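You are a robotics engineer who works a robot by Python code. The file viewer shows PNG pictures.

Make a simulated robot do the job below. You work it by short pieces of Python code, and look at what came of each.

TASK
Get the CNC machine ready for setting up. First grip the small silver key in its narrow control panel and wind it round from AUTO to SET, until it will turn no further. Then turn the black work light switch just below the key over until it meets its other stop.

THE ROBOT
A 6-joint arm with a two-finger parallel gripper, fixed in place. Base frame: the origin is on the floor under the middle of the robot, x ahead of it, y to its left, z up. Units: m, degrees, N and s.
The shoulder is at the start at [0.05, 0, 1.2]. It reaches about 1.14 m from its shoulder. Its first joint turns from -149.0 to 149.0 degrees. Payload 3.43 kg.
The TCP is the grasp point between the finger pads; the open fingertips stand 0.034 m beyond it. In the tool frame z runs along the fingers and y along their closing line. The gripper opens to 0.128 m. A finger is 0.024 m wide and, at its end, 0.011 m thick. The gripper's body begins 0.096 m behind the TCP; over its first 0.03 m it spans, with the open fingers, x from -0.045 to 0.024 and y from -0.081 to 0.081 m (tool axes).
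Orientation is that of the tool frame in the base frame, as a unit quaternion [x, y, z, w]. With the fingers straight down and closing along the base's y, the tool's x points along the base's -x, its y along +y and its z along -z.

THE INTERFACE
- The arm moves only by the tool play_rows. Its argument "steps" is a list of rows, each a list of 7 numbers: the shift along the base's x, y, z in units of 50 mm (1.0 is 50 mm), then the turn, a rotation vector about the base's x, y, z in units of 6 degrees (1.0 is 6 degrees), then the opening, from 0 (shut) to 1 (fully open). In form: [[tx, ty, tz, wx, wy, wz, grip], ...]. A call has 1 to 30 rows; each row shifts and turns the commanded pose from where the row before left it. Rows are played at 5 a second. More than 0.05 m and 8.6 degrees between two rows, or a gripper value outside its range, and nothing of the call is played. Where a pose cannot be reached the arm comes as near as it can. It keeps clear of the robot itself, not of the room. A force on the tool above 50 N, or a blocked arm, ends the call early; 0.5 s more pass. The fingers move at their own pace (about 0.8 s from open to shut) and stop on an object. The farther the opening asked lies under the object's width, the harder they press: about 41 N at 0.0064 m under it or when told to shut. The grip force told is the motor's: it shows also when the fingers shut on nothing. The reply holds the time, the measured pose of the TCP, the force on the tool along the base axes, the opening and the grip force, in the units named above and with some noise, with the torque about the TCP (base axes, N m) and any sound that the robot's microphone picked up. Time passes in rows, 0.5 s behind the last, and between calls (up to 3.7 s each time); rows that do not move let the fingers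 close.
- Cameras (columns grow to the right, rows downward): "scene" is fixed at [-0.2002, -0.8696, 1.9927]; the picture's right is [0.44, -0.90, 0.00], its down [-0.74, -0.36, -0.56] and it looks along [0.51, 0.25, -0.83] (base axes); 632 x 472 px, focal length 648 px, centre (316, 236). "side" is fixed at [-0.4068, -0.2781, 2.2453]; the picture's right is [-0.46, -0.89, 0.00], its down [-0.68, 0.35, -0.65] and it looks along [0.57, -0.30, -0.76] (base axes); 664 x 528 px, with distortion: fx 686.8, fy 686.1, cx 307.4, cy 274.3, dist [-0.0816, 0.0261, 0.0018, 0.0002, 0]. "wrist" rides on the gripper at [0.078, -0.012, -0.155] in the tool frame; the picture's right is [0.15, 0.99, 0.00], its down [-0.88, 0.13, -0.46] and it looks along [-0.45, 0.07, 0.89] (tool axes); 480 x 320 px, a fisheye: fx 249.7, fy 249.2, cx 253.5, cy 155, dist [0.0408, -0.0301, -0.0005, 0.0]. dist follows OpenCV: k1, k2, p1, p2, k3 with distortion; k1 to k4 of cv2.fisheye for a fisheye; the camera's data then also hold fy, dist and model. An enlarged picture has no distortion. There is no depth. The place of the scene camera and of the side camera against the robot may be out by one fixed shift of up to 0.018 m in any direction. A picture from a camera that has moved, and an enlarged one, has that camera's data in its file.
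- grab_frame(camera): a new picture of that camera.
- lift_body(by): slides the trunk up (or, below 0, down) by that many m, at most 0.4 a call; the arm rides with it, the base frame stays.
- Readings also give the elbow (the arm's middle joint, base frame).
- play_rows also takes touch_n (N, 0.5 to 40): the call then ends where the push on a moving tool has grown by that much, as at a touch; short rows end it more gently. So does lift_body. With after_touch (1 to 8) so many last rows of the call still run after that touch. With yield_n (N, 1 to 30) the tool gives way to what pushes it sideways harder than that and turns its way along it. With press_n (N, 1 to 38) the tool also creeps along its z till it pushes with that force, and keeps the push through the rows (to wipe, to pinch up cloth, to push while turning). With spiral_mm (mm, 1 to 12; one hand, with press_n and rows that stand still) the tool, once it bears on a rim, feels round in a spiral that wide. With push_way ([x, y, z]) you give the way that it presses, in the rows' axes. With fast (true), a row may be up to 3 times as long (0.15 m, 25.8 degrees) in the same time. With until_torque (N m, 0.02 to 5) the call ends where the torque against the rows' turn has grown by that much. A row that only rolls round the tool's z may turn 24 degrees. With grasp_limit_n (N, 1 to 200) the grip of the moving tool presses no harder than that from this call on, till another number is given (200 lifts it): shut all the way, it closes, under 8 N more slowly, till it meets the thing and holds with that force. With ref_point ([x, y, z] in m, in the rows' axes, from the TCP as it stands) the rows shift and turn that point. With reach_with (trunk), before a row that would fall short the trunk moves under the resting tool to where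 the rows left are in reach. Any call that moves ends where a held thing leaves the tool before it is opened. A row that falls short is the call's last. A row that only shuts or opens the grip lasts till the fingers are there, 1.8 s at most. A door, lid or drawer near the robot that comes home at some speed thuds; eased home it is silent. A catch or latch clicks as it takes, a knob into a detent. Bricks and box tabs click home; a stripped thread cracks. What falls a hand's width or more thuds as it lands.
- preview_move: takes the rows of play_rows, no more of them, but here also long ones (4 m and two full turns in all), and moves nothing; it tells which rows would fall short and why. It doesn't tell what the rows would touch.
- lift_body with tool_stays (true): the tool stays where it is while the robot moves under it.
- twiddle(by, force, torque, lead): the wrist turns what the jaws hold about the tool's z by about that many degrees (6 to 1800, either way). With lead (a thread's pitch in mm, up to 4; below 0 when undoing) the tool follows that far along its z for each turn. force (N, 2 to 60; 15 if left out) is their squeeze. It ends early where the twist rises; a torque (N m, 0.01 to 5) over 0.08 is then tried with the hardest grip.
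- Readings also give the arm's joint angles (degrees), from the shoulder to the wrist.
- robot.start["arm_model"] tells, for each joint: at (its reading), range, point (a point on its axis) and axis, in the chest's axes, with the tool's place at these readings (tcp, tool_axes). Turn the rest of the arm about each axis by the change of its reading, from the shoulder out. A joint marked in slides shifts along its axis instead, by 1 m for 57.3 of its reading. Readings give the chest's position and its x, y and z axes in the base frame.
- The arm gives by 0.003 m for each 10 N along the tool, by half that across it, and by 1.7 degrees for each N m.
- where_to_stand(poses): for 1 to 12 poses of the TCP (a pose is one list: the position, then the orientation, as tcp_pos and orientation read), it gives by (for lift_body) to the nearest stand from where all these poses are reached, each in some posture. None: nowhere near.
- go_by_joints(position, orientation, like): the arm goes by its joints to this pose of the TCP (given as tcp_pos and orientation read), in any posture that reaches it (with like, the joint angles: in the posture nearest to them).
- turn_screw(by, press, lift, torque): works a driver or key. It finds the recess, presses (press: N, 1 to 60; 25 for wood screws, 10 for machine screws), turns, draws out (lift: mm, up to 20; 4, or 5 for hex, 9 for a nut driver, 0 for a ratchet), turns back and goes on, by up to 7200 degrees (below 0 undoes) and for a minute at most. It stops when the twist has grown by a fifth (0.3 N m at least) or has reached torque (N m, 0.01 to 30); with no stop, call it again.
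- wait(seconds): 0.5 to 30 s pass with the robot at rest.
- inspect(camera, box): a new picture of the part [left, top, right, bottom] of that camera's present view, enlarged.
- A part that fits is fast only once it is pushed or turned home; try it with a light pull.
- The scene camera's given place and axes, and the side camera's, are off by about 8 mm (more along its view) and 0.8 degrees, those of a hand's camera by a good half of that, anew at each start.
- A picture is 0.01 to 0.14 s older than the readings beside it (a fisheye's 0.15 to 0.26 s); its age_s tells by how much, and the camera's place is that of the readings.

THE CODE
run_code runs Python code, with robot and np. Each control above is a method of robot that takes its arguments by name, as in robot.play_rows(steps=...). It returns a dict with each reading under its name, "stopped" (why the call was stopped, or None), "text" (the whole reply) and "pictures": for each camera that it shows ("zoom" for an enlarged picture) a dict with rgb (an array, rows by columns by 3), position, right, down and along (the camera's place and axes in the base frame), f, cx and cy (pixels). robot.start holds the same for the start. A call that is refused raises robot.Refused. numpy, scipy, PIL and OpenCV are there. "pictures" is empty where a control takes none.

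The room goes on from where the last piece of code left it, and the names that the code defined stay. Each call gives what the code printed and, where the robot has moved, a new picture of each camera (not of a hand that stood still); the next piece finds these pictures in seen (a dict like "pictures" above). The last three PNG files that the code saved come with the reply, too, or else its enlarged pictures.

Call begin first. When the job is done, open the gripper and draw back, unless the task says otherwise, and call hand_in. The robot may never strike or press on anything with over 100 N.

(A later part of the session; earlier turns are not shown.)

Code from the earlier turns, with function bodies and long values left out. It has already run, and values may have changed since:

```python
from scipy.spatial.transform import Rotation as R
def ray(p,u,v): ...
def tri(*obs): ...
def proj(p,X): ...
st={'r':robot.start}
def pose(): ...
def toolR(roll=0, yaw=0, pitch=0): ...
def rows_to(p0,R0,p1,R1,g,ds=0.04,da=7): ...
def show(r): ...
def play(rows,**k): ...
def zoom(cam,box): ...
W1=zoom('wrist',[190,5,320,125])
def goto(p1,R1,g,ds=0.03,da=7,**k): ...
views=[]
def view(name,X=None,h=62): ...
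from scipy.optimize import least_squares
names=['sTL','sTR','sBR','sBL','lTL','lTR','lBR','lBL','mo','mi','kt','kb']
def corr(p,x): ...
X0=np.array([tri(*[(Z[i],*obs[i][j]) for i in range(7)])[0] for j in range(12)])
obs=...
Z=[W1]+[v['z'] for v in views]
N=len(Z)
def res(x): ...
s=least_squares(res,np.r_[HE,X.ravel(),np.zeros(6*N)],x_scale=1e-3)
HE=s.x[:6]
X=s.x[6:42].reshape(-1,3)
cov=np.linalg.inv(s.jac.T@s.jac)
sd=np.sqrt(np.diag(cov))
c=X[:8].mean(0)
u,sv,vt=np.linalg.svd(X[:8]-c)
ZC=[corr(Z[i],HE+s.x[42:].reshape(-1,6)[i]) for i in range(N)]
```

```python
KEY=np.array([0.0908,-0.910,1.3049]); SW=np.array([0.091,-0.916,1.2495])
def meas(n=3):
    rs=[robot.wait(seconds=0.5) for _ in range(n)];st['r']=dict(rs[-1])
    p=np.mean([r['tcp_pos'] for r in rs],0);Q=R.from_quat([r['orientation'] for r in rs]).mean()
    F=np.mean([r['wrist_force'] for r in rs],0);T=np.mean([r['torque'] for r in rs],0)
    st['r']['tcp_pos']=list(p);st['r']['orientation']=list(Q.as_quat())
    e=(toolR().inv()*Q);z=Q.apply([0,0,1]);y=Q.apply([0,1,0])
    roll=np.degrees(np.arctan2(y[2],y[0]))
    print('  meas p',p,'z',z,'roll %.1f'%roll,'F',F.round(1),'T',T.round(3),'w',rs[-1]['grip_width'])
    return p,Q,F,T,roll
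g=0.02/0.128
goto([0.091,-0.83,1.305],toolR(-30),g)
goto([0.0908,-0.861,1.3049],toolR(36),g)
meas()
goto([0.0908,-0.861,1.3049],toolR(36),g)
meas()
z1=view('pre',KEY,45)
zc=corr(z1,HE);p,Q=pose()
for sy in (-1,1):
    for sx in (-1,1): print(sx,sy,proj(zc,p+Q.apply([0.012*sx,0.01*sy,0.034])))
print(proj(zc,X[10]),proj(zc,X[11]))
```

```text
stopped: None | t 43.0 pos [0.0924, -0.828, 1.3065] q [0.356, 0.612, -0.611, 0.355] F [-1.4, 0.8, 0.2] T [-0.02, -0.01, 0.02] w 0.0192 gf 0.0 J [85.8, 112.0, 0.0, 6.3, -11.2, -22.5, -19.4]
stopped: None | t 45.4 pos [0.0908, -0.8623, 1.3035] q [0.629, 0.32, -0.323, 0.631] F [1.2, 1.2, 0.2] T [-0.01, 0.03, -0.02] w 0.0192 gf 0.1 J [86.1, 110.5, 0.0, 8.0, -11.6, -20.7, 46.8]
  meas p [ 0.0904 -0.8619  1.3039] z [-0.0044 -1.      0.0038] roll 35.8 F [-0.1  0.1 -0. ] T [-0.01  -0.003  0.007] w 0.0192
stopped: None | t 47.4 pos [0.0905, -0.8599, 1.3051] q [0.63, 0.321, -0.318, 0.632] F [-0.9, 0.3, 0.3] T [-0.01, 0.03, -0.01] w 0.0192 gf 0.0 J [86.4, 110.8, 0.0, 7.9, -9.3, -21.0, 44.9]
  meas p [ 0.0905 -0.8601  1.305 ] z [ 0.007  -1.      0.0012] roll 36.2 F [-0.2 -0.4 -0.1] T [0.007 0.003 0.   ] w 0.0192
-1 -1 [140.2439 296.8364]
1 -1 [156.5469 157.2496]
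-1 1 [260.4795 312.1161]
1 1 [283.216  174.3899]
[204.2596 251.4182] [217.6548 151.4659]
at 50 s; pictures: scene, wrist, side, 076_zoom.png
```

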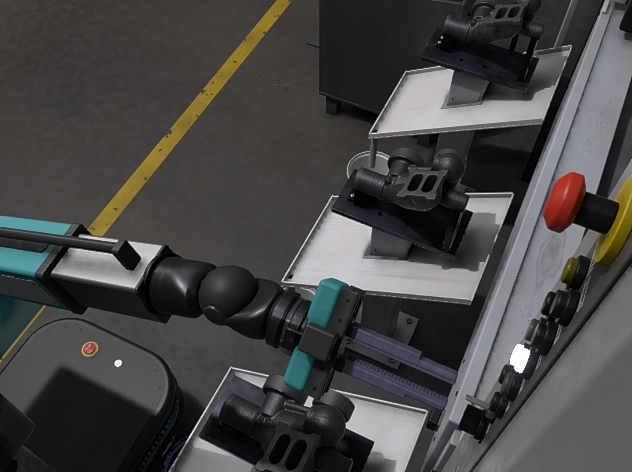

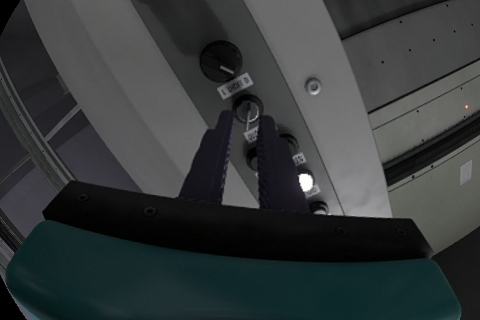

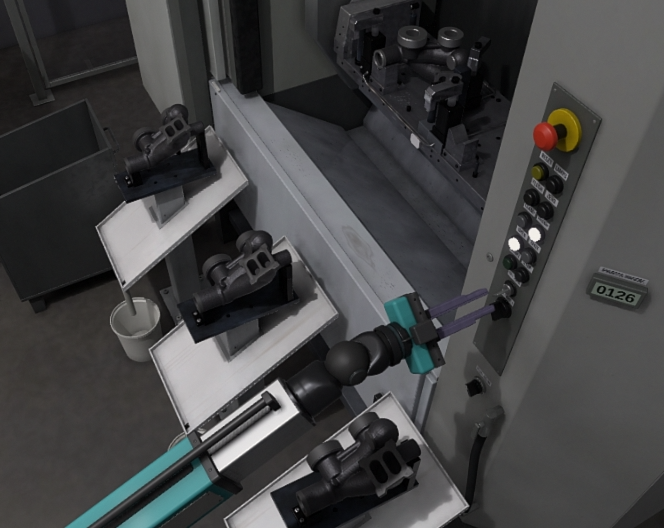

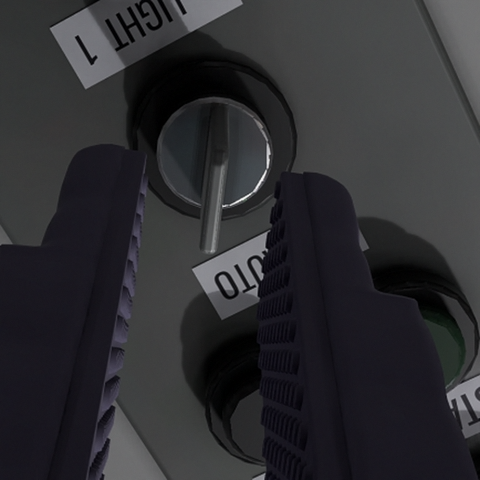

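```python
p,Q=pose()
d=np.array([0.0909,-0.894,1.3049])-p
r=play([list(d/6/0.05)+[0,0,0,g]]*6,touch_n=4)
meas()
z1=view('in',KEY,45)
z2=zoom('scene',[430,360,530,450])
```

```text
stopped: None | t 51.9 pos [0.0904, -0.8951, 1.3062] q [0.629, 0.322, -0.319, 0.631] F [-0.1, -0.2, 0.1] T [0.0, 0.0, 0.01] w 0.0192 gf 0.0 J [86.5, 109.8, 0.0, 9.8, -9.3, -20.0, 45.0]
  meas p [ 0.0901 -0.8949  1.3061] z [ 0.0055 -1.     -0.0007] roll 36.1 F [ 0.1  0.1 -0.3] T [ 0.003 -0.     0.013] w 0.0192
at 55 s; pictures: scene, wrist, side, 085_zoom.png, 087_zoom.png
```

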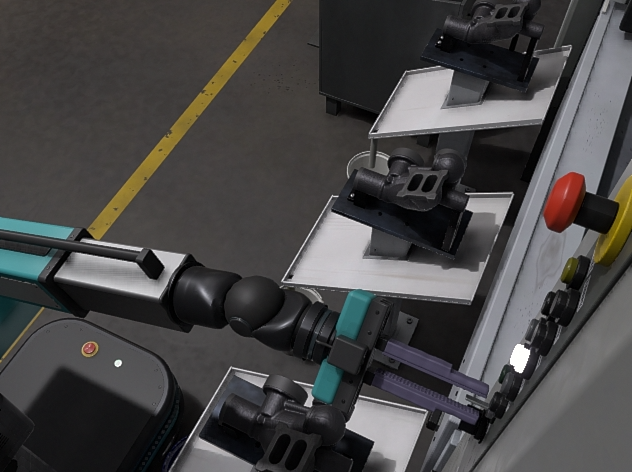

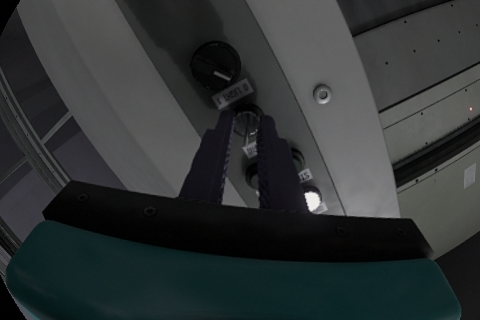

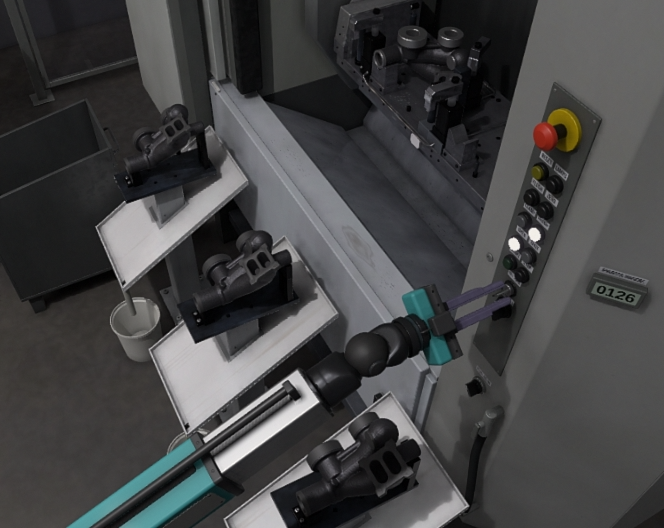

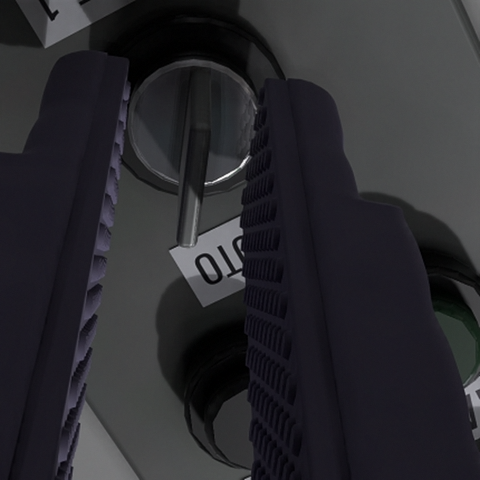

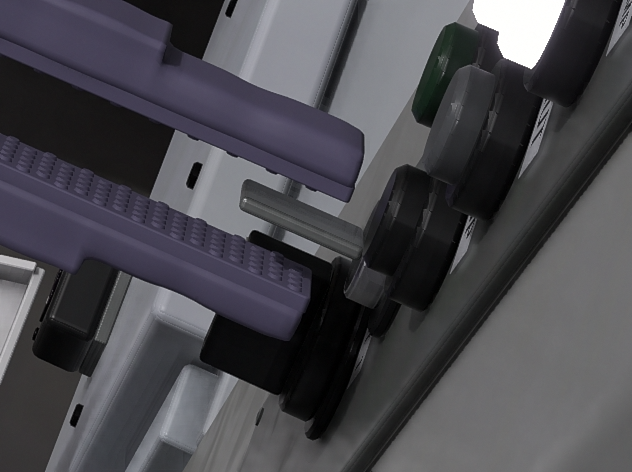

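```python
r=play([[0.0006/0.05,0,-0.001/0.05,0,0,0,g],[0,0,0,0,0,0,g]])
meas(2)
r=play([[0,0,0,0,0,0,0.09],[0,0,0,0,0,0,0.05],[0,0,0,0,0,0,0],[0,0,0,0,0,0,0],[0,0,0,0,0,0,0]],grasp_limit_n=30)
print(r['text'])
meas()
z2=zoom('scene',[430,360,530,450])
```

```text
stopped: None | t 55.0 pos [0.0902, -0.8955, 1.3034] q [0.629, 0.322, -0.318, 0.632] F [0.3, -0.3, -0.8] T [-0.01, 0.02, -0.01] w 0.0192 gf 0.2 J [86.5, 109.7, 0.0, 9.8, -9.4, -19.9, 45.1]
  meas p [ 0.0901 -0.8955  1.3034] z [ 0.0057 -1.     -0.0013] roll 36.2 F [-0.7  0.1  0. ] T [-0.02 -0.01  0.  ] w 0.0192
stopped: None | t 58.6 pos [0.092, -0.8967, 1.3046] q [0.626, 0.327, -0.324, 0.629] F [2.3, -1.4, 1.8] T [0.29, 0.43, 0.11] w 0.0033 gf 24.5 J [86.3, 109.7, 0.0, 9.8, -10.6, -20.0, 45.1]
time: 58.6
tcp_pos: [0.092, -0.8967, 1.3046]
orientation: [0.626, 0.327, -0.324, 0.629]
wrist_force: [2.3, -1.4, 1.8]
mean force: [0.88, -0.9, 0.66]
torque: [0.29, 0.43, 0.11]
grip_width: 0.0033
gripper_force: 24.5
joint angles: [86.3, 109.7, 0.0, 9.8, -10.6, -20.0, 45.1]
elbow: [0.088, -0.5555, 1.2702]
joints allow a turn about the tool's z of: [130.0, -220.0]
trunk travel left (down, up): [-0.545, 0.165]
chest position: [0.0002, 0.0012, 1.0709]
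chest axes: [[1.0, 0.0, 0.0], [0.0, 1.0, 0.0001], [0.0, -0.0001, 1.0]]
  meas p [ 0.092  -0.8967  1.3046] z [ 0.0028 -1.      0.0012] roll 35.1 F [ 1.9 -1.8  2.4] T [ 0.177  0.393 -0.13 ] w 0.0033
at 60 s; pictures: scene, wrist, side, 096_zoom.png
```

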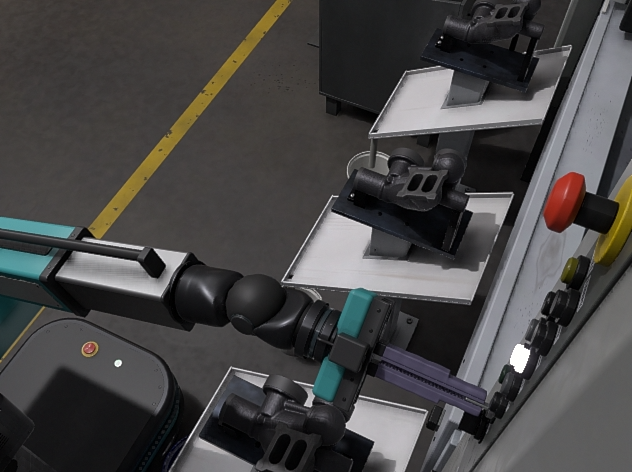

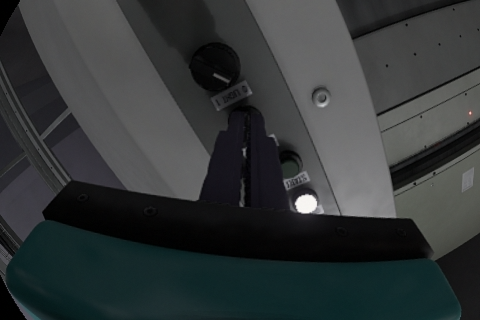

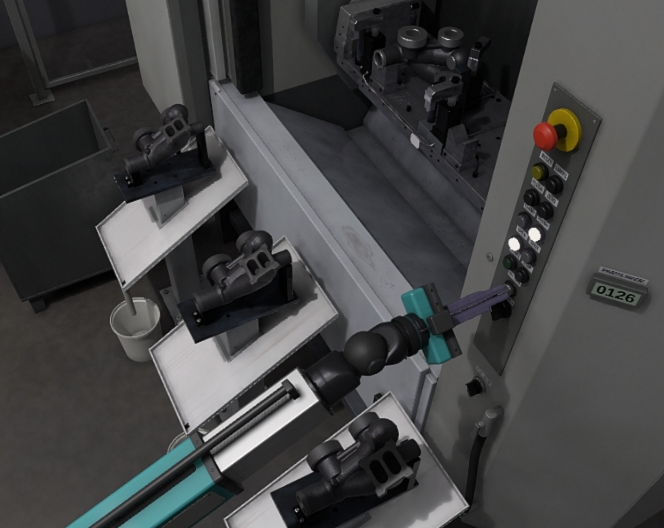

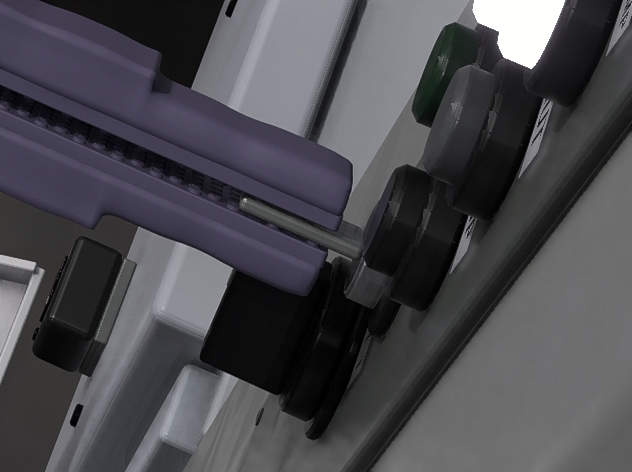

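```python
def rollof(r):
    y=R.from_quat(r['orientation']).apply([0,1,0]);return np.degrees(np.arctan2(y[2],y[0]))
def turn(deg,n=3,**k):
    # deg>0: clockwise seen from robot
    r=robot.play_rows(steps=[[0,0,0,0,-deg/n/6,0,0]]*n,**k);st['r']=r
    extra=[l for l in r['text'].split('\n') if any(w in l.lower() for w in ('sound','click','heard','stop'))]
    print('roll %.1f'%rollof(r),'p',r['tcp_pos'],'F',r['wrist_force'],'T',r['torque'],'w',r['grip_width'],r['gripper_force'],r['stopped'],extra)
    return r
turn(-2,2)
for i in range(5):
    r=turn(-4)
    if r['torque'][1]<-0.45 or np.linalg.norm(r['wrist_force'])>15: break
```

```text
roll 34.3 p [0.0919, -0.8967, 1.3046] F [2.3, -2.0, 0.8] T [-0.13, 0.02, -0.09] w 0.0033 25.1 None []
roll 30.3 p [0.0918, -0.8967, 1.3045] F [1.9, -0.3, 0.9] T [0.24, -0.04, 0.19] w 0.0033 24.4 None []
roll 26.2 p [0.0917, -0.8967, 1.3044] F [1.3, -1.9, 1.3] T [0.25, -0.04, 0.1] w 0.0033 24.9 None []
roll 22.0 p [0.0915, -0.8967, 1.3044] F [2.7, -2.4, 0.2] T [0.05, 0.0, -0.03] w 0.0033 24.5 None []
roll 18.1 p [0.0922, -0.896, 1.3036] F [1.5, -2.6, 0.2] T [0.07, 0.0, -0.02] w 0.0033 24.8 None []
roll 14.1 p [0.0921, -0.896, 1.3036] F [2.7, -2.6, 0.6] T [0.17, 0.0, 0.02] w 0.0033 25.3 None []
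at 65 s; pictures: scene, wrist, side
```

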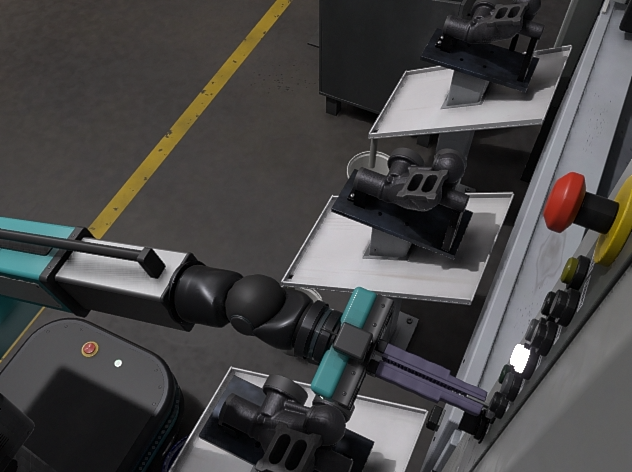

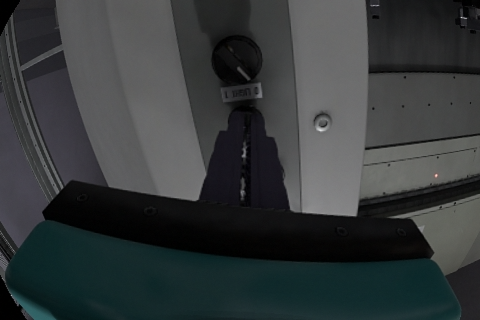

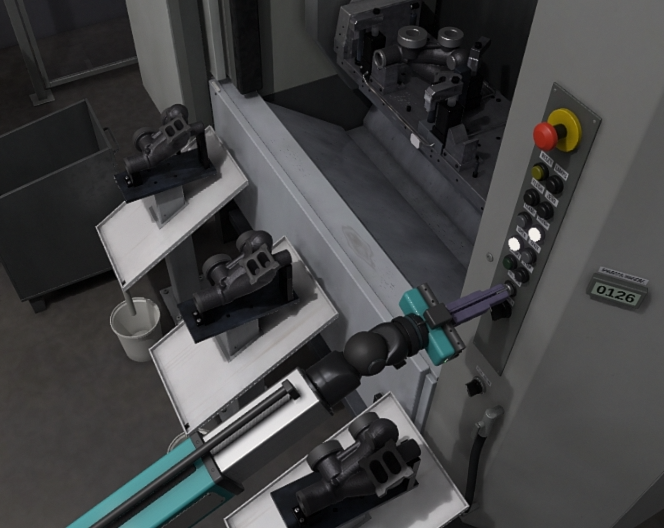

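```python
for i in range(30):
    ro=rollof(st['r'])
    r=turn(-4,3) if ro>-28 else turn(-1.2,2)
    if r['torque'][1]<-0.2 or np.linalg.norm(r['wrist_force'])>15 or rollof(r)<-50: break
meas(2)
```

```text
roll 10.1 p [0.0919, -0.896, 1.3036] F [1.8, -1.8, 1.3] T [0.19, 0.03, 0.06] w 0.0033 25.0 None []
roll 6.4 p [0.0918, -0.896, 1.3036] F [0.2, -3.5, 1.4] T [0.14, 0.0, -0.01] w 0.0033 25.0 None []
roll 2.1 p [0.0917, -0.896, 1.3036] F [0.5, -2.9, 0.3] T [-0.06, -0.03, 0.01] w 0.0033 25.3 None []
roll -1.6 p [0.0908, -0.896, 1.3039] F [0.0, -2.4, 1.4] T [-0.01, -0.08, 0.04] w 0.0033 24.9 None []
roll -5.9 p [0.0907, -0.896, 1.304] F [-1.3, -1.7, 0.1] T [-0.13, -0.01, -0.05] w 0.0033 25.0 None []
roll -9.8 p [0.0906, -0.896, 1.304] F [-2.5, 0.5, 0.4] T [-0.23, -0.03, 0.04] w 0.0033 24.9 None []
roll -13.6 p [0.0904, -0.896, 1.304] F [-1.7, -0.5, -0.3] T [-0.09, 0.01, 0.02] w 0.0033 25.5 None []
roll -17.4 p [0.0903, -0.896, 1.304] F [-2.2, -0.7, -0.3] T [-0.18, -0.02, 0.03] w 0.0033 24.8 None []
roll -21.6 p [0.0904, -0.8958, 1.3034] F [-3.6, -2.5, 1.2] T [0.05, 0.0, 0.01] w 0.0033 25.2 None []
roll -25.8 p [0.0902, -0.8958, 1.3035] F [-2.1, -3.1, 1.1] T [-0.11, 0.03, 0.04] w 0.0033 23.9 None []
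roll -30.0 p [0.0901, -0.8958, 1.3035] F [-3.8, -3.2, -0.2] T [-0.05, 0.04, 0.07] w 0.0033 24.9 None []
roll -30.8 p [0.0901, -0.8958, 1.3036] F [-3.8, -2.7, 0.2] T [-0.15, 0.05, 0.03] w 0.0033 24.6 None []
roll -32.2 p [0.09, -0.8958, 1.3036] F [-4.7, -3.5, 0.9] T [0.01, 0.08, -0.06] w 0.0033 24.8 None []
roll -33.2 p [0.09, -0.8958, 1.3036] F [-3.8, -2.0, 0.7] T [-0.2, 0.08, 0.07] w 0.0033 24.6 None ['heard: click']
roll -34.7 p [0.09, -0.8958, 1.3036] F [-3.6, -2.2, -0.2] T [-0.1, 0.0, 0.01] w 0.0033 25.0 None []
roll -35.2 p [0.09, -0.8958, 1.3037] F [-3.6, -2.5, 0.6] T [-0.16, -0.35, 0.02] w 0.0033 25.0 None []
  meas p [ 0.09   -0.8958  1.3037] z [-0.0069 -1.     -0.002 ] roll -35.2 F [-3.6 -3.1  0.6] T [-0.175 -0.27   0.01 ] w 0.0033
at 79 s; pictures: scene, wrist, side
```

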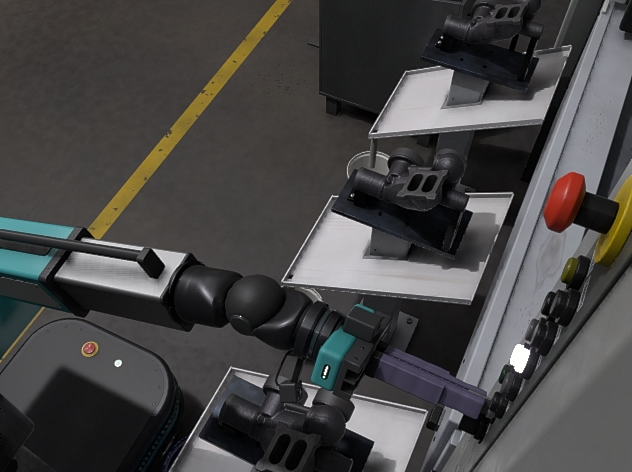

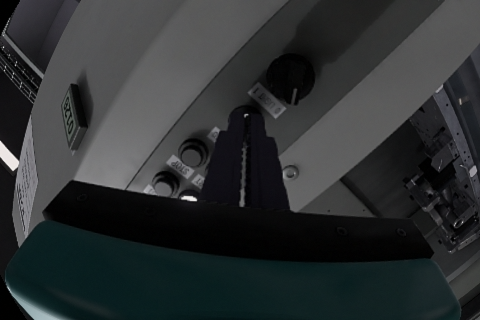

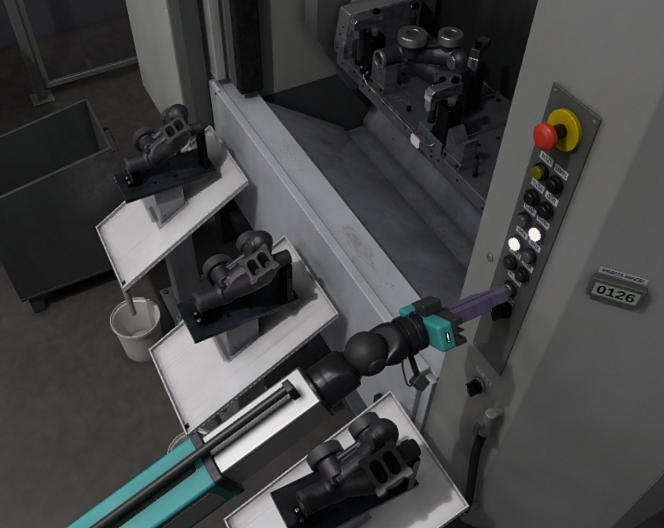

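```python
turn(0.5,1)
r=play([[0,0,0,0,0,0,g]]*5)
if r['grip_width']>0.015:
    r=play([[0,0.008/0.05,0,0,0,0,g]]*5,touch_n=6)
    meas(2)
    z1=view('after',KEY,45)
    print(proj(corr(z1,HE),KEY+0.009*np.array([np.sin(np.radians(35)),0,np.cos(np.radians(35))])),proj(corr(z1,HE),KEY-0.009*np.array([np.sin(np.radians(35)),0,np.cos(np.radians(35))])))
    z2=zoom('side',[470,260,550,340])
```

```text
roll -34.9 p [0.09, -0.8958, 1.3037] F [-4.0, -1.9, 1.1] T [-0.12, -0.01, 0.1] w 0.0033 24.7 None []
stopped: None | t 81.5 pos [0.0906, -0.8954, 1.3035] q [0.329, 0.627, -0.627, 0.325] F [0.0, -0.5, -0.3] T [0.03, 0.03, 0.0] w 0.0201 gf 0.0 J [86.3, 109.8, 0.0, 9.8, -11.1, -20.3, -24.6]
stopped: None | t 83.7 pos [0.0914, -0.8556, 1.303] q [0.328, 0.628, -0.626, 0.326] F [0.2, 0.0, -0.1] T [-0.01, -0.05, 0.03] w 0.0201 gf 0.1 J [86.0, 110.9, 0.0, 7.7, -11.4, -21.5, -24.3]
  meas p [ 0.0911 -0.8556  1.3032] z [-0.0028 -1.     -0.0038] roll -35.0 F [-0.5 -0.4 -0.4] T [0.    0.015 0.01 ] w 0.0201
[202.7859 248.5991] [215.8709 152.0428]
at 86 s; pictures: scene, wrist, side, 131_zoom.png, 133_zoom.png
```

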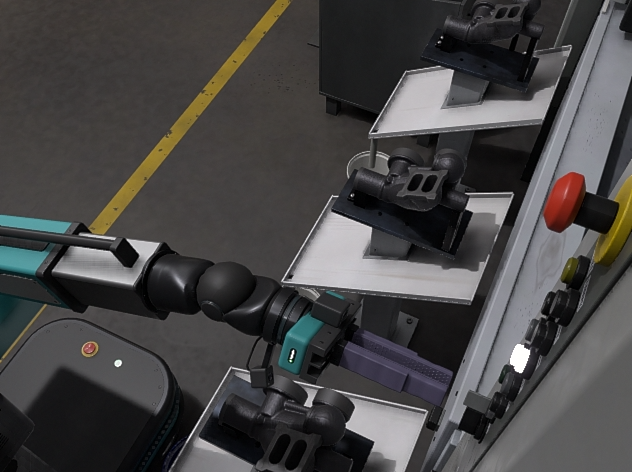

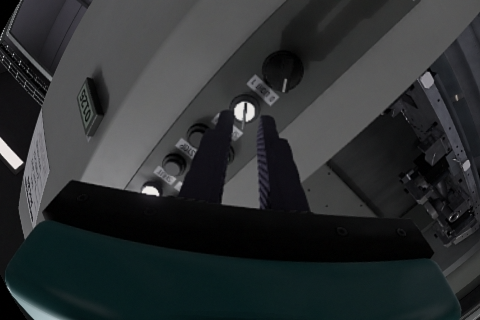

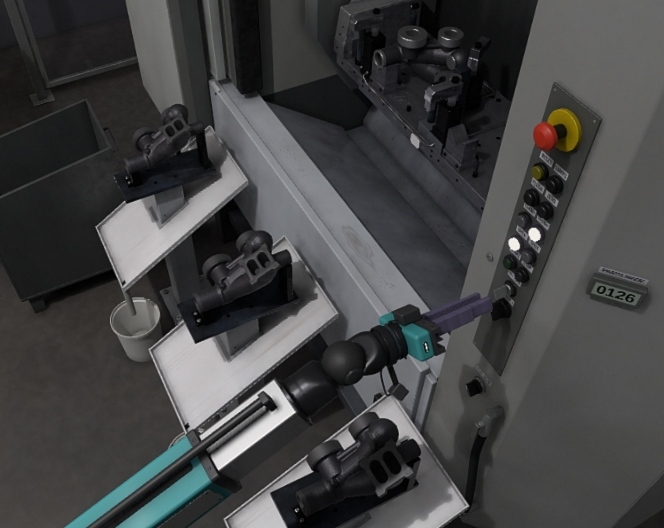

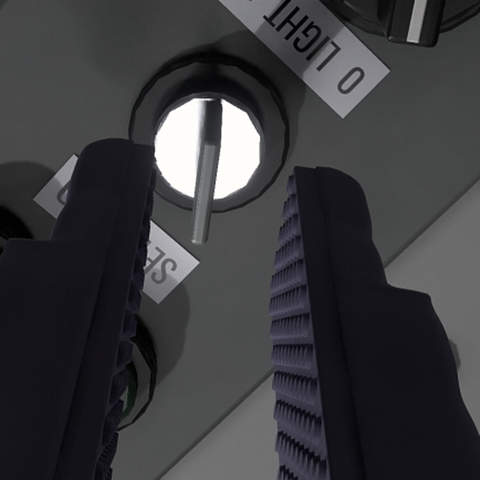

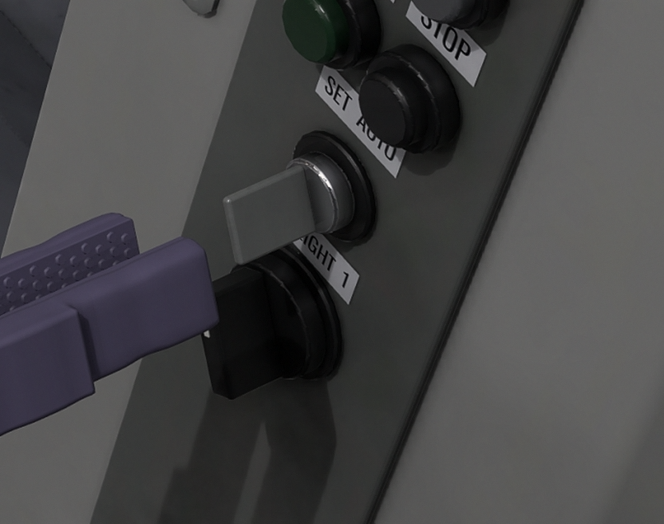

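```python
g2=0.026/0.128
goto([0.091,-0.862,1.2495],toolR(-34.7),g2,ds=0.015)
meas(2)
z1=view('sw',SW,45)
zc=corr(z1,HE);p,Q=pose()
print(proj(zc,X[8]),proj(zc,X[9]))
```

```text
stopped: None | t 87.0 pos [0.0908, -0.8623, 1.2505] q [0.325, 0.629, -0.626, 0.328] F [-0.2, -0.5, -0.1] T [0.01, 0.01, 0.04] w 0.026 gf 0.1 J [86.3, 106.3, 0.0, 7.0, -11.8, -16.7, -23.6]
  meas p [ 0.0909 -0.8624  1.2504] z [ 0.0045 -1.     -0.0025] roll -35.0 F [ 0.   0.1 -0.4] T [-0.005 -0.01   0.005] w 0.026
[194.6721 282.5323] [204.9086 219.219 ]
at 89 s; pictures: scene, wrist, side, 140_zoom.png
```

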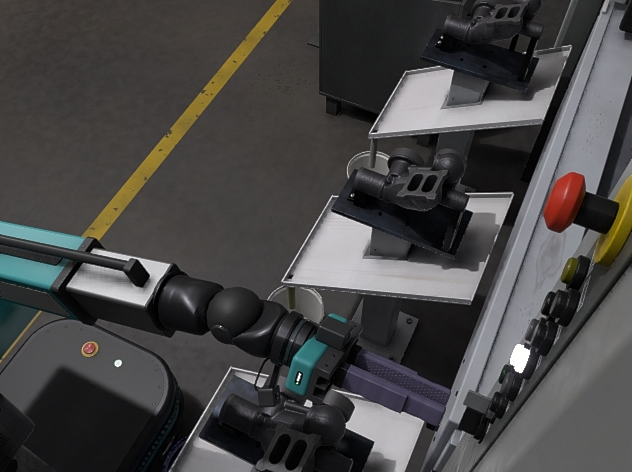

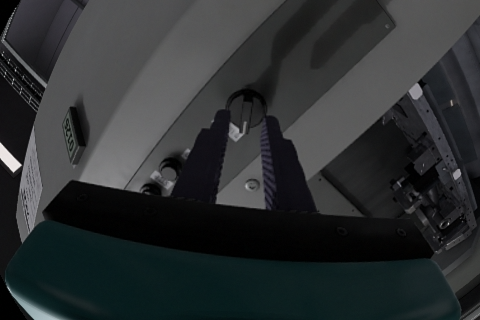

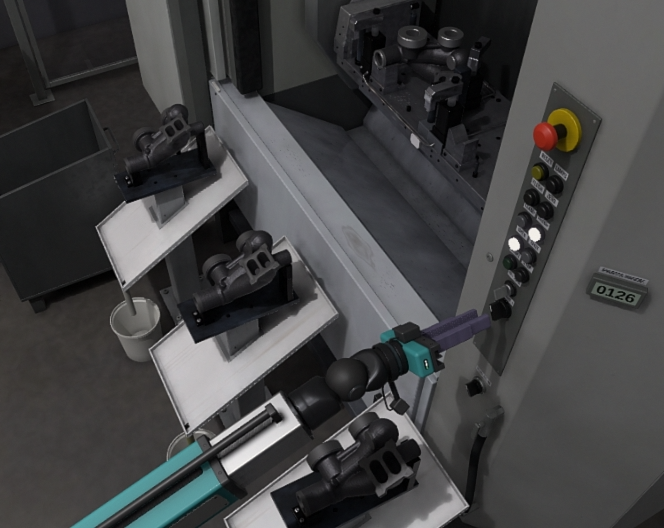

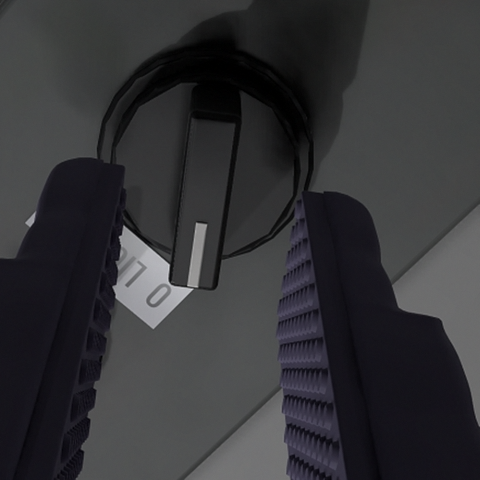

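```python
p,Q=pose()
d=np.array([0.0909,-0.8950,1.2492])-p
r=play([list(d/6/0.05)+[0,-0.5/6/6,0,g2]]*6,touch_n=4)
p,Q,F,T,ro=meas(2)
z2=zoom('scene',[430,370,530,460])
if r['stopped'] is None and np.linalg.norm(F)<2:
    r=play([[0,0,0,0,0,0,0.14],[0,0,0,0,0,0,0.1],[0,0,0,0,0,0,0],[0,0,0,0,0,0,0],[0,0,0,0,0,0,0]],grasp_limit_n=30)
    meas(2)
    z2=zoom('scene',[430,370,530,460])
```

```text
stopped: None | t 90.9 pos [0.0917, -0.8936, 1.2496] q [0.327, 0.627, -0.625, 0.33] F [0.4, -0.2, 0.6] T [0.0, -0.02, 0.03] w 0.026 gf 0.0 J [86.4, 105.3, 0.0, 8.8, -12.3, -15.7, -22.6]
  meas p [ 0.0917 -0.8934  1.2497] z [ 0.0051 -1.     -0.0005] roll -34.6 F [ 0.4 -0.4 -0.3] T [ 0.     0.015 -0.015] w 0.026
stopped: None | t 94.2 pos [0.0894, -0.8948, 1.2502] q [0.328, 0.626, -0.626, 0.33] F [-3.4, 0.6, -0.1] T [-0.01, 0.0, 0.0] w 0.0088 gf 24.4 J [86.5, 105.3, 0.0, 8.8, -12.7, -15.6, -22.3]
  meas p [ 0.0894 -0.8948  1.2502] z [ 0.0018 -1.      0.0026] roll -34.4 F [-2.8  0.5  0.8] T [ 0.02   0.025 -0.005] w 0.0088
at 95 s; pictures: scene, wrist, side, 146_zoom.png, 150_zoom.png
```

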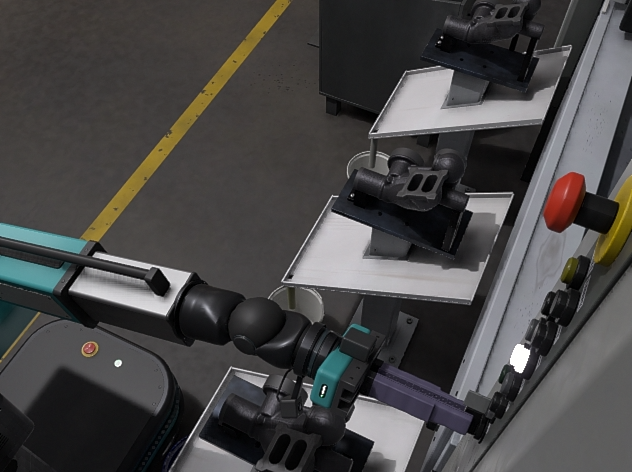

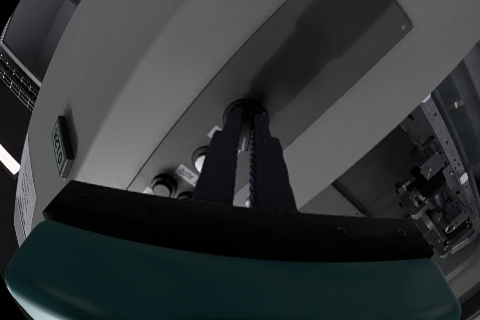

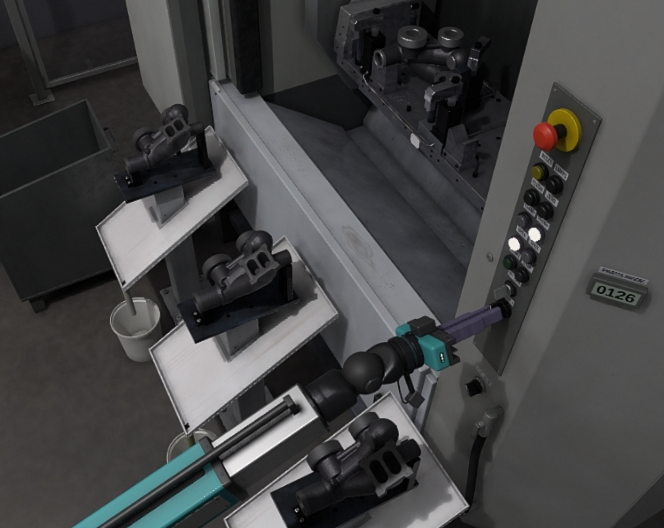

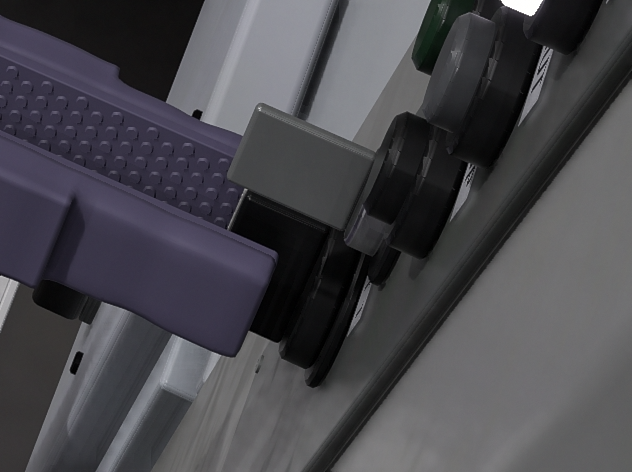

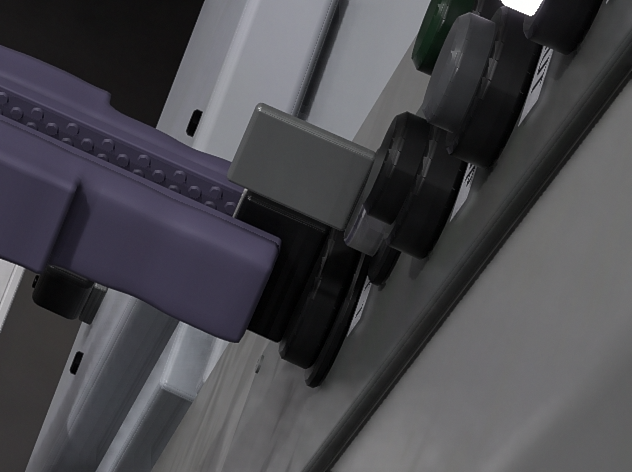

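```python
for i in range(40):
    ro=rollof(st['r'])
    r=turn(4,3) if ro<27 else turn(1.2,2)
    if r['torque'][1]>0.25 or np.linalg.norm(r['wrist_force'])>15 or rollof(r)>50: break
meas(2)
```

```text
roll -31.1 p [0.0896, -0.8948, 1.2501] F [-3.4, 0.3, 0.6] T [-0.11, 0.02, 0.13] w 0.0088 24.4 None []
roll -26.7 p [0.0897, -0.8948, 1.2501] F [-3.0, 1.1, -0.7] T [-0.07, 0.06, 0.15] w 0.0088 24.8 None []
roll -22.7 p [0.0898, -0.8948, 1.2501] F [-3.3, 1.4, 0.5] T [-0.13, 0.02, -0.05] w 0.0088 24.7 None []
roll -18.6 p [0.0899, -0.8948, 1.25] F [-0.4, -1.7, -0.1] T [0.03, 0.0, -0.05] w 0.0088 25.4 None []
roll -14.6 p [0.09, -0.8935, 1.2497] F [-1.3, -0.9, 0.6] T [-0.18, -0.03, 0.16] w 0.0088 24.2 None []
roll -10.6 p [0.0901, -0.8935, 1.2497] F [-1.4, -1.4, 0.9] T [-0.14, -0.01, -0.08] w 0.0088 24.7 None []
roll -6.8 p [0.0902, -0.8935, 1.2497] F [-1.9, -1.8, 0.1] T [0.09, -0.01, 0.08] w 0.0088 24.3 None []
roll -2.5 p [0.0903, -0.8935, 1.2497] F [1.2, 3.1, -3.4] T [0.0, 0.03, -0.08] w 0.0088 24.2 None []
roll 1.1 p [0.0904, -0.8935, 1.2497] F [1.6, 1.5, -4.2] T [0.3, 0.03, 0.08] w 0.0088 24.9 None ['heard: click']
roll 5.3 p [0.0905, -0.8935, 1.2497] F [0.8, 2.0, -1.0] T [-0.07, 0.04, -0.15] w 0.0088 24.2 None []
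roll 9.1 p [0.0915, -0.8941, 1.2493] F [0.5, 1.2, -2.8] T [-0.1, -0.01, -0.04] w 0.0088 25.2 None []
roll 13.3 p [0.0917, -0.8941, 1.2494] F [0.0, 1.6, 0.1] T [0.23, -0.01, 0.09] w 0.0088 24.5 None []
roll 17.4 p [0.0917, -0.8941, 1.2494] F [0.9, 0.0, 0.3] T [0.12, 0.01, 0.11] w 0.0088 25.2 None []
roll 21.4 p [0.0919, -0.8941, 1.2494] F [1.1, 0.9, 0.9] T [0.13, -0.04, -0.06] w 0.0088 24.9 None []
roll 25.2 p [0.092, -0.8941, 1.2495] F [0.5, 1.0, 0.7] T [0.03, 0.01, -0.07] w 0.0088 24.5 None []
roll 29.3 p [0.0915, -0.8941, 1.2487] F [1.4, 1.1, 0.1] T [0.0, -0.04, -0.11] w 0.0088 24.6 None []
roll 30.6 p [0.0915, -0.8941, 1.2487] F [1.0, 1.7, 0.2] T [0.31, -0.01, 0.18] w 0.0088 25.2 None []
roll 31.8 p [0.0915, -0.8941, 1.2487] F [1.5, 0.8, 0.5] T [0.33, -0.08, 0.18] w 0.0088 24.0 None []
roll 32.8 p [0.0915, -0.8941, 1.2487] F [2.6, 1.2, -1.8] T [-0.2, -0.1, -0.22] w 0.0088 25.0 None []
roll 34.1 p [0.0916, -0.8941, 1.2487] F [3.3, 1.9, -0.3] T [-0.06, -0.07, -0.22] w 0.0088 24.7 None []
roll 35.0 p [0.0915, -0.8941, 1.2488] F [2.2, 1.3, -0.4] T [-0.09, 0.13, -0.16] w 0.0088 24.8 None []
roll 35.0 p [0.0916, -0.8941, 1.2488] F [3.3, 2.2, -1.6] T [0.0, 0.6, -0.06] w 0.0088 24.3 None []
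  meas p [ 0.0916 -0.8941  1.2488] z [ 0.0013 -1.     -0.0007] roll 35.0 F [ 2.8  1.6 -0.5] T [ 0.     0.485 -0.05 ] w 0.0088
at 114 s; pictures: scene, wrist, side
```

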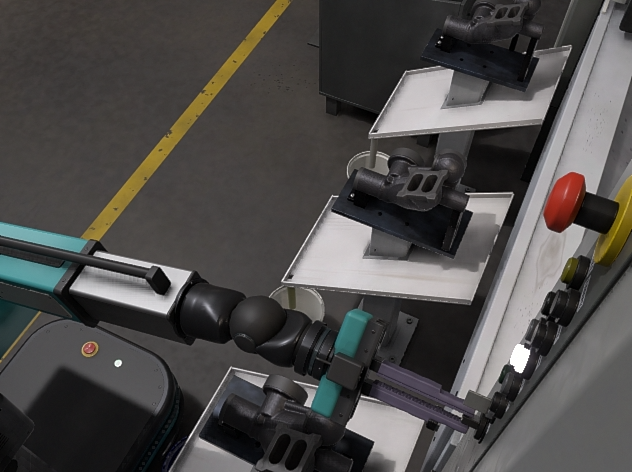

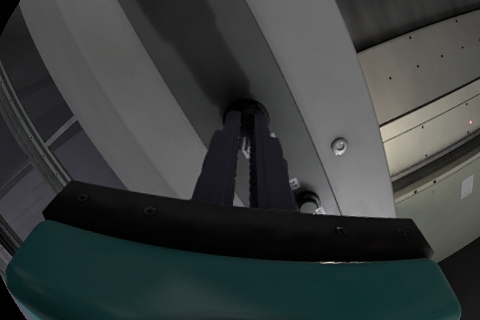

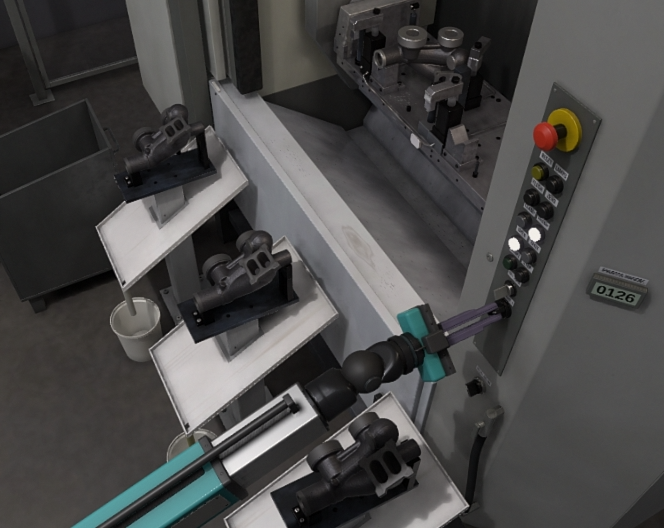

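```python
turn(-1.2,1)
r=play([[0,0,0,0,0,0,g2]]*5)
assert r['grip_width']>0.02
r=play([[0,0.01/0.05,0,0,0,0,g2]]*6,touch_n=6)
goto([0.091,-0.785,1.30],toolR(0),g2)
r=play([[0,0,0,0,0,0,1]]*5)
zf=view('final',np.array([0.091,-0.93,1.285]),55)
zs=zoom('side',[470,250,555,345])
zc=corr(zf,HE)
im=np.ascontiguousarray(zf['rgb']).copy()
for C0,ang,L in ((KEY,-35,0.009),(SW,35,0.015)):
    dv=np.array([-np.sin(np.radians(ang)),0,np.cos(np.radians(ang))])
    print(proj(zc,C0+L*dv),proj(zc,C0-L*dv))
print(robot.wait(seconds=3)['text'])
```

```text
roll 35.0 p [0.0915, -0.8941, 1.2488] F [3.0, 1.0, 0.2] T [0.38, 0.1, 0.19] w 0.0088 24.5 None []
stopped: None | t 116.0 pos [0.0912, -0.8936, 1.2511] q [0.625, 0.325, -0.325, 0.631] F [0.0, -1.3, 0.2] T [0.0, 0.0, 0.01] w 0.0261 gf 0.0 J [86.4, 105.3, 0.0, 8.8, -13.5, -15.3, 48.3]
stopped: None | t 118.8 pos [0.091, -0.8335, 1.2492] q [0.625, 0.325, -0.325, 0.631] F [0.9, -0.9, 0.3] T [0.01, -0.03, 0.01] w 0.0261 gf 0.1 J [86.0, 106.7, 0.0, 5.4, -13.8, -16.8, 48.5]
stopped: None | t 120.5 pos [0.091, -0.7859, 1.3013] q [0.502, 0.498, -0.5, 0.499] F [0.2, -0.1, -0.6] T [-0.01, -0.03, -0.01] w 0.0261 gf 0.2 J [85.5, 113.0, 0.0, 4.0, -12.0, -23.5, 11.2]
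stopped: None | t 123.2 pos [0.0914, -0.7872, 1.2998] q [0.502, 0.499, -0.501, 0.499] F [-0.5, -0.3, -0.5] T [-0.03, 0.0, -0.01] w 0.1278 gf 0.0 J [85.5, 112.9, 0.0, 3.9, -12.1, -23.4, 11.3]
[223.0514 341.0578] [194.4905 287.2921]
[199.0776 153.2899] [274.2404  66.3885]
time: 127.3
tcp_pos: [0.0914, -0.7871, 1.2998]
orientation: [0.502, 0.499, -0.499, 0.5]
wrist_force: [0.4, 0.6, -0.6]
mean force: [0.15, -0.15, 0.17]
torque: [-0.03, 0.01, -0.02]
grip_width: 0.1278
gripper_force: 0.1
joint angles: [85.5, 112.9, 0.0, 3.9, -12.1, -23.4, 11.3]
elbow: [0.0869, -0.4484, 1.2606]
trunk travel left (down, up): [-0.546, 0.164]
chest position: [-0.0004, 0.0006, 1.0715]
chest axes: [[1.0, 0.0, 0.0002], [0.0, 1.0, 0.0], [-0.0002, 0.0, 1.0]]
at 127 s; pictures: scene, wrist, side, 184_zoom.png, 186_zoom.png
```

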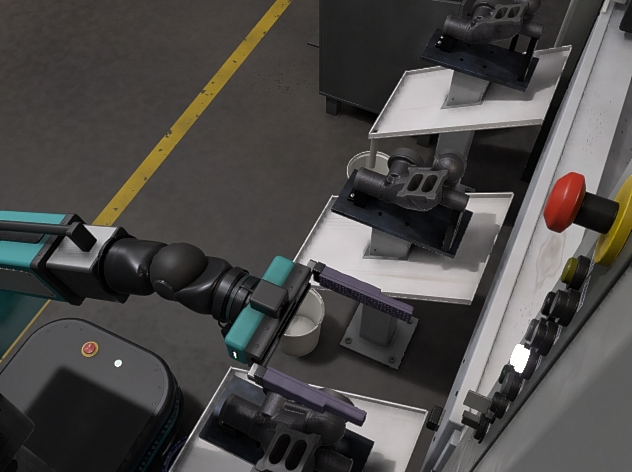

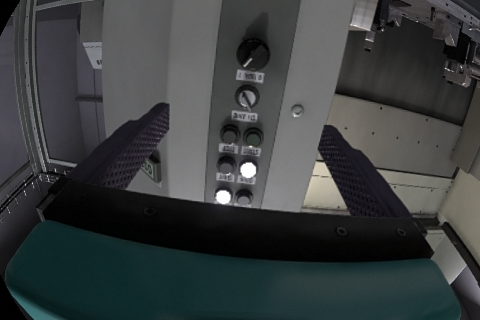

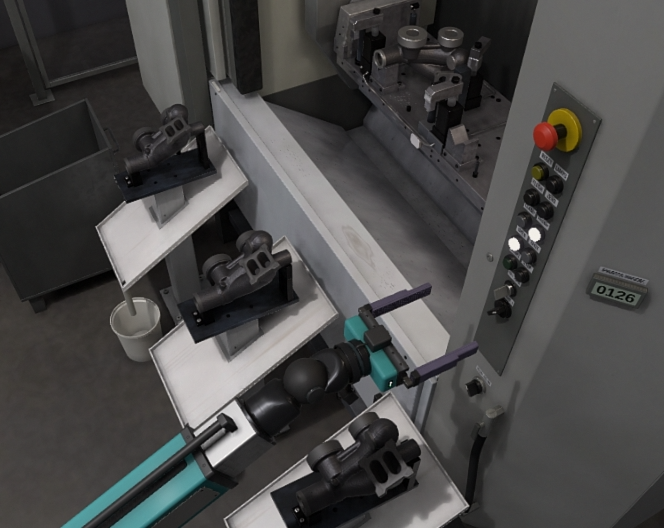

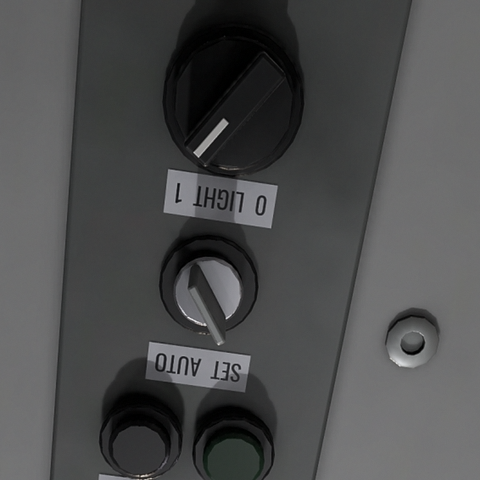

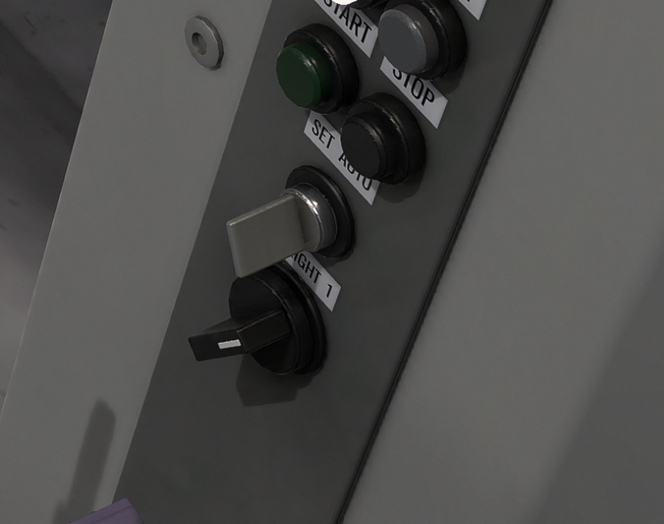

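```python
rows=[[0,0.0125/0.05,0.005/0.05,0,0,0,1]]*4
pv=robot.preview_move(steps=rows)['text'];print(pv)
if 'every row' in pv: r=play(rows)
```

```text
every row is in reach
stopped: None | t 128.6 pos [0.0909, -0.7355, 1.3213] q [0.503, 0.498, -0.5, 0.499] F [0.3, -0.3, -0.3] T [0.03, 0.02, -0.01] w 0.1278 gf 0.0 J [85.0, 117.1, 0.0, 1.8, -11.4, -27.6, 10.3]
at 129 s; pictures: scene, wrist, side
```

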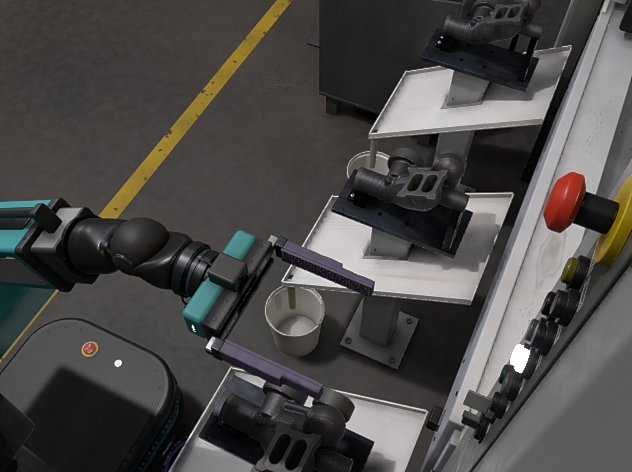

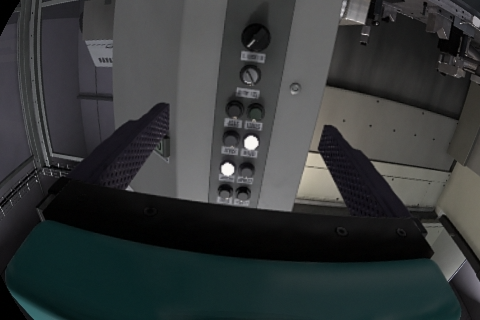

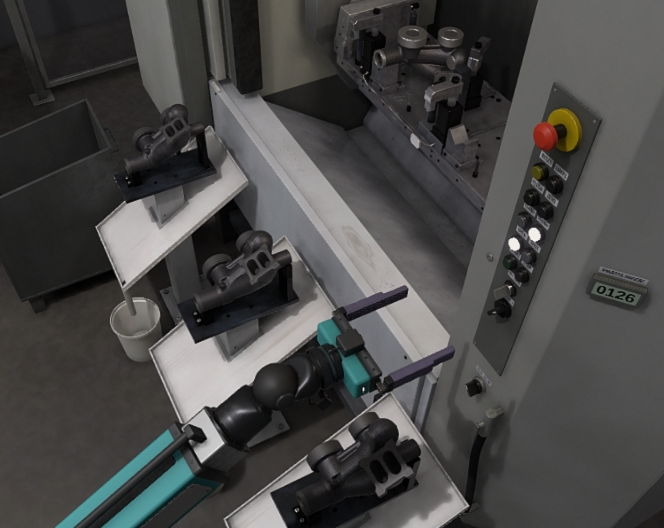

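Request:
hand_in()

```text
Handed in.
```

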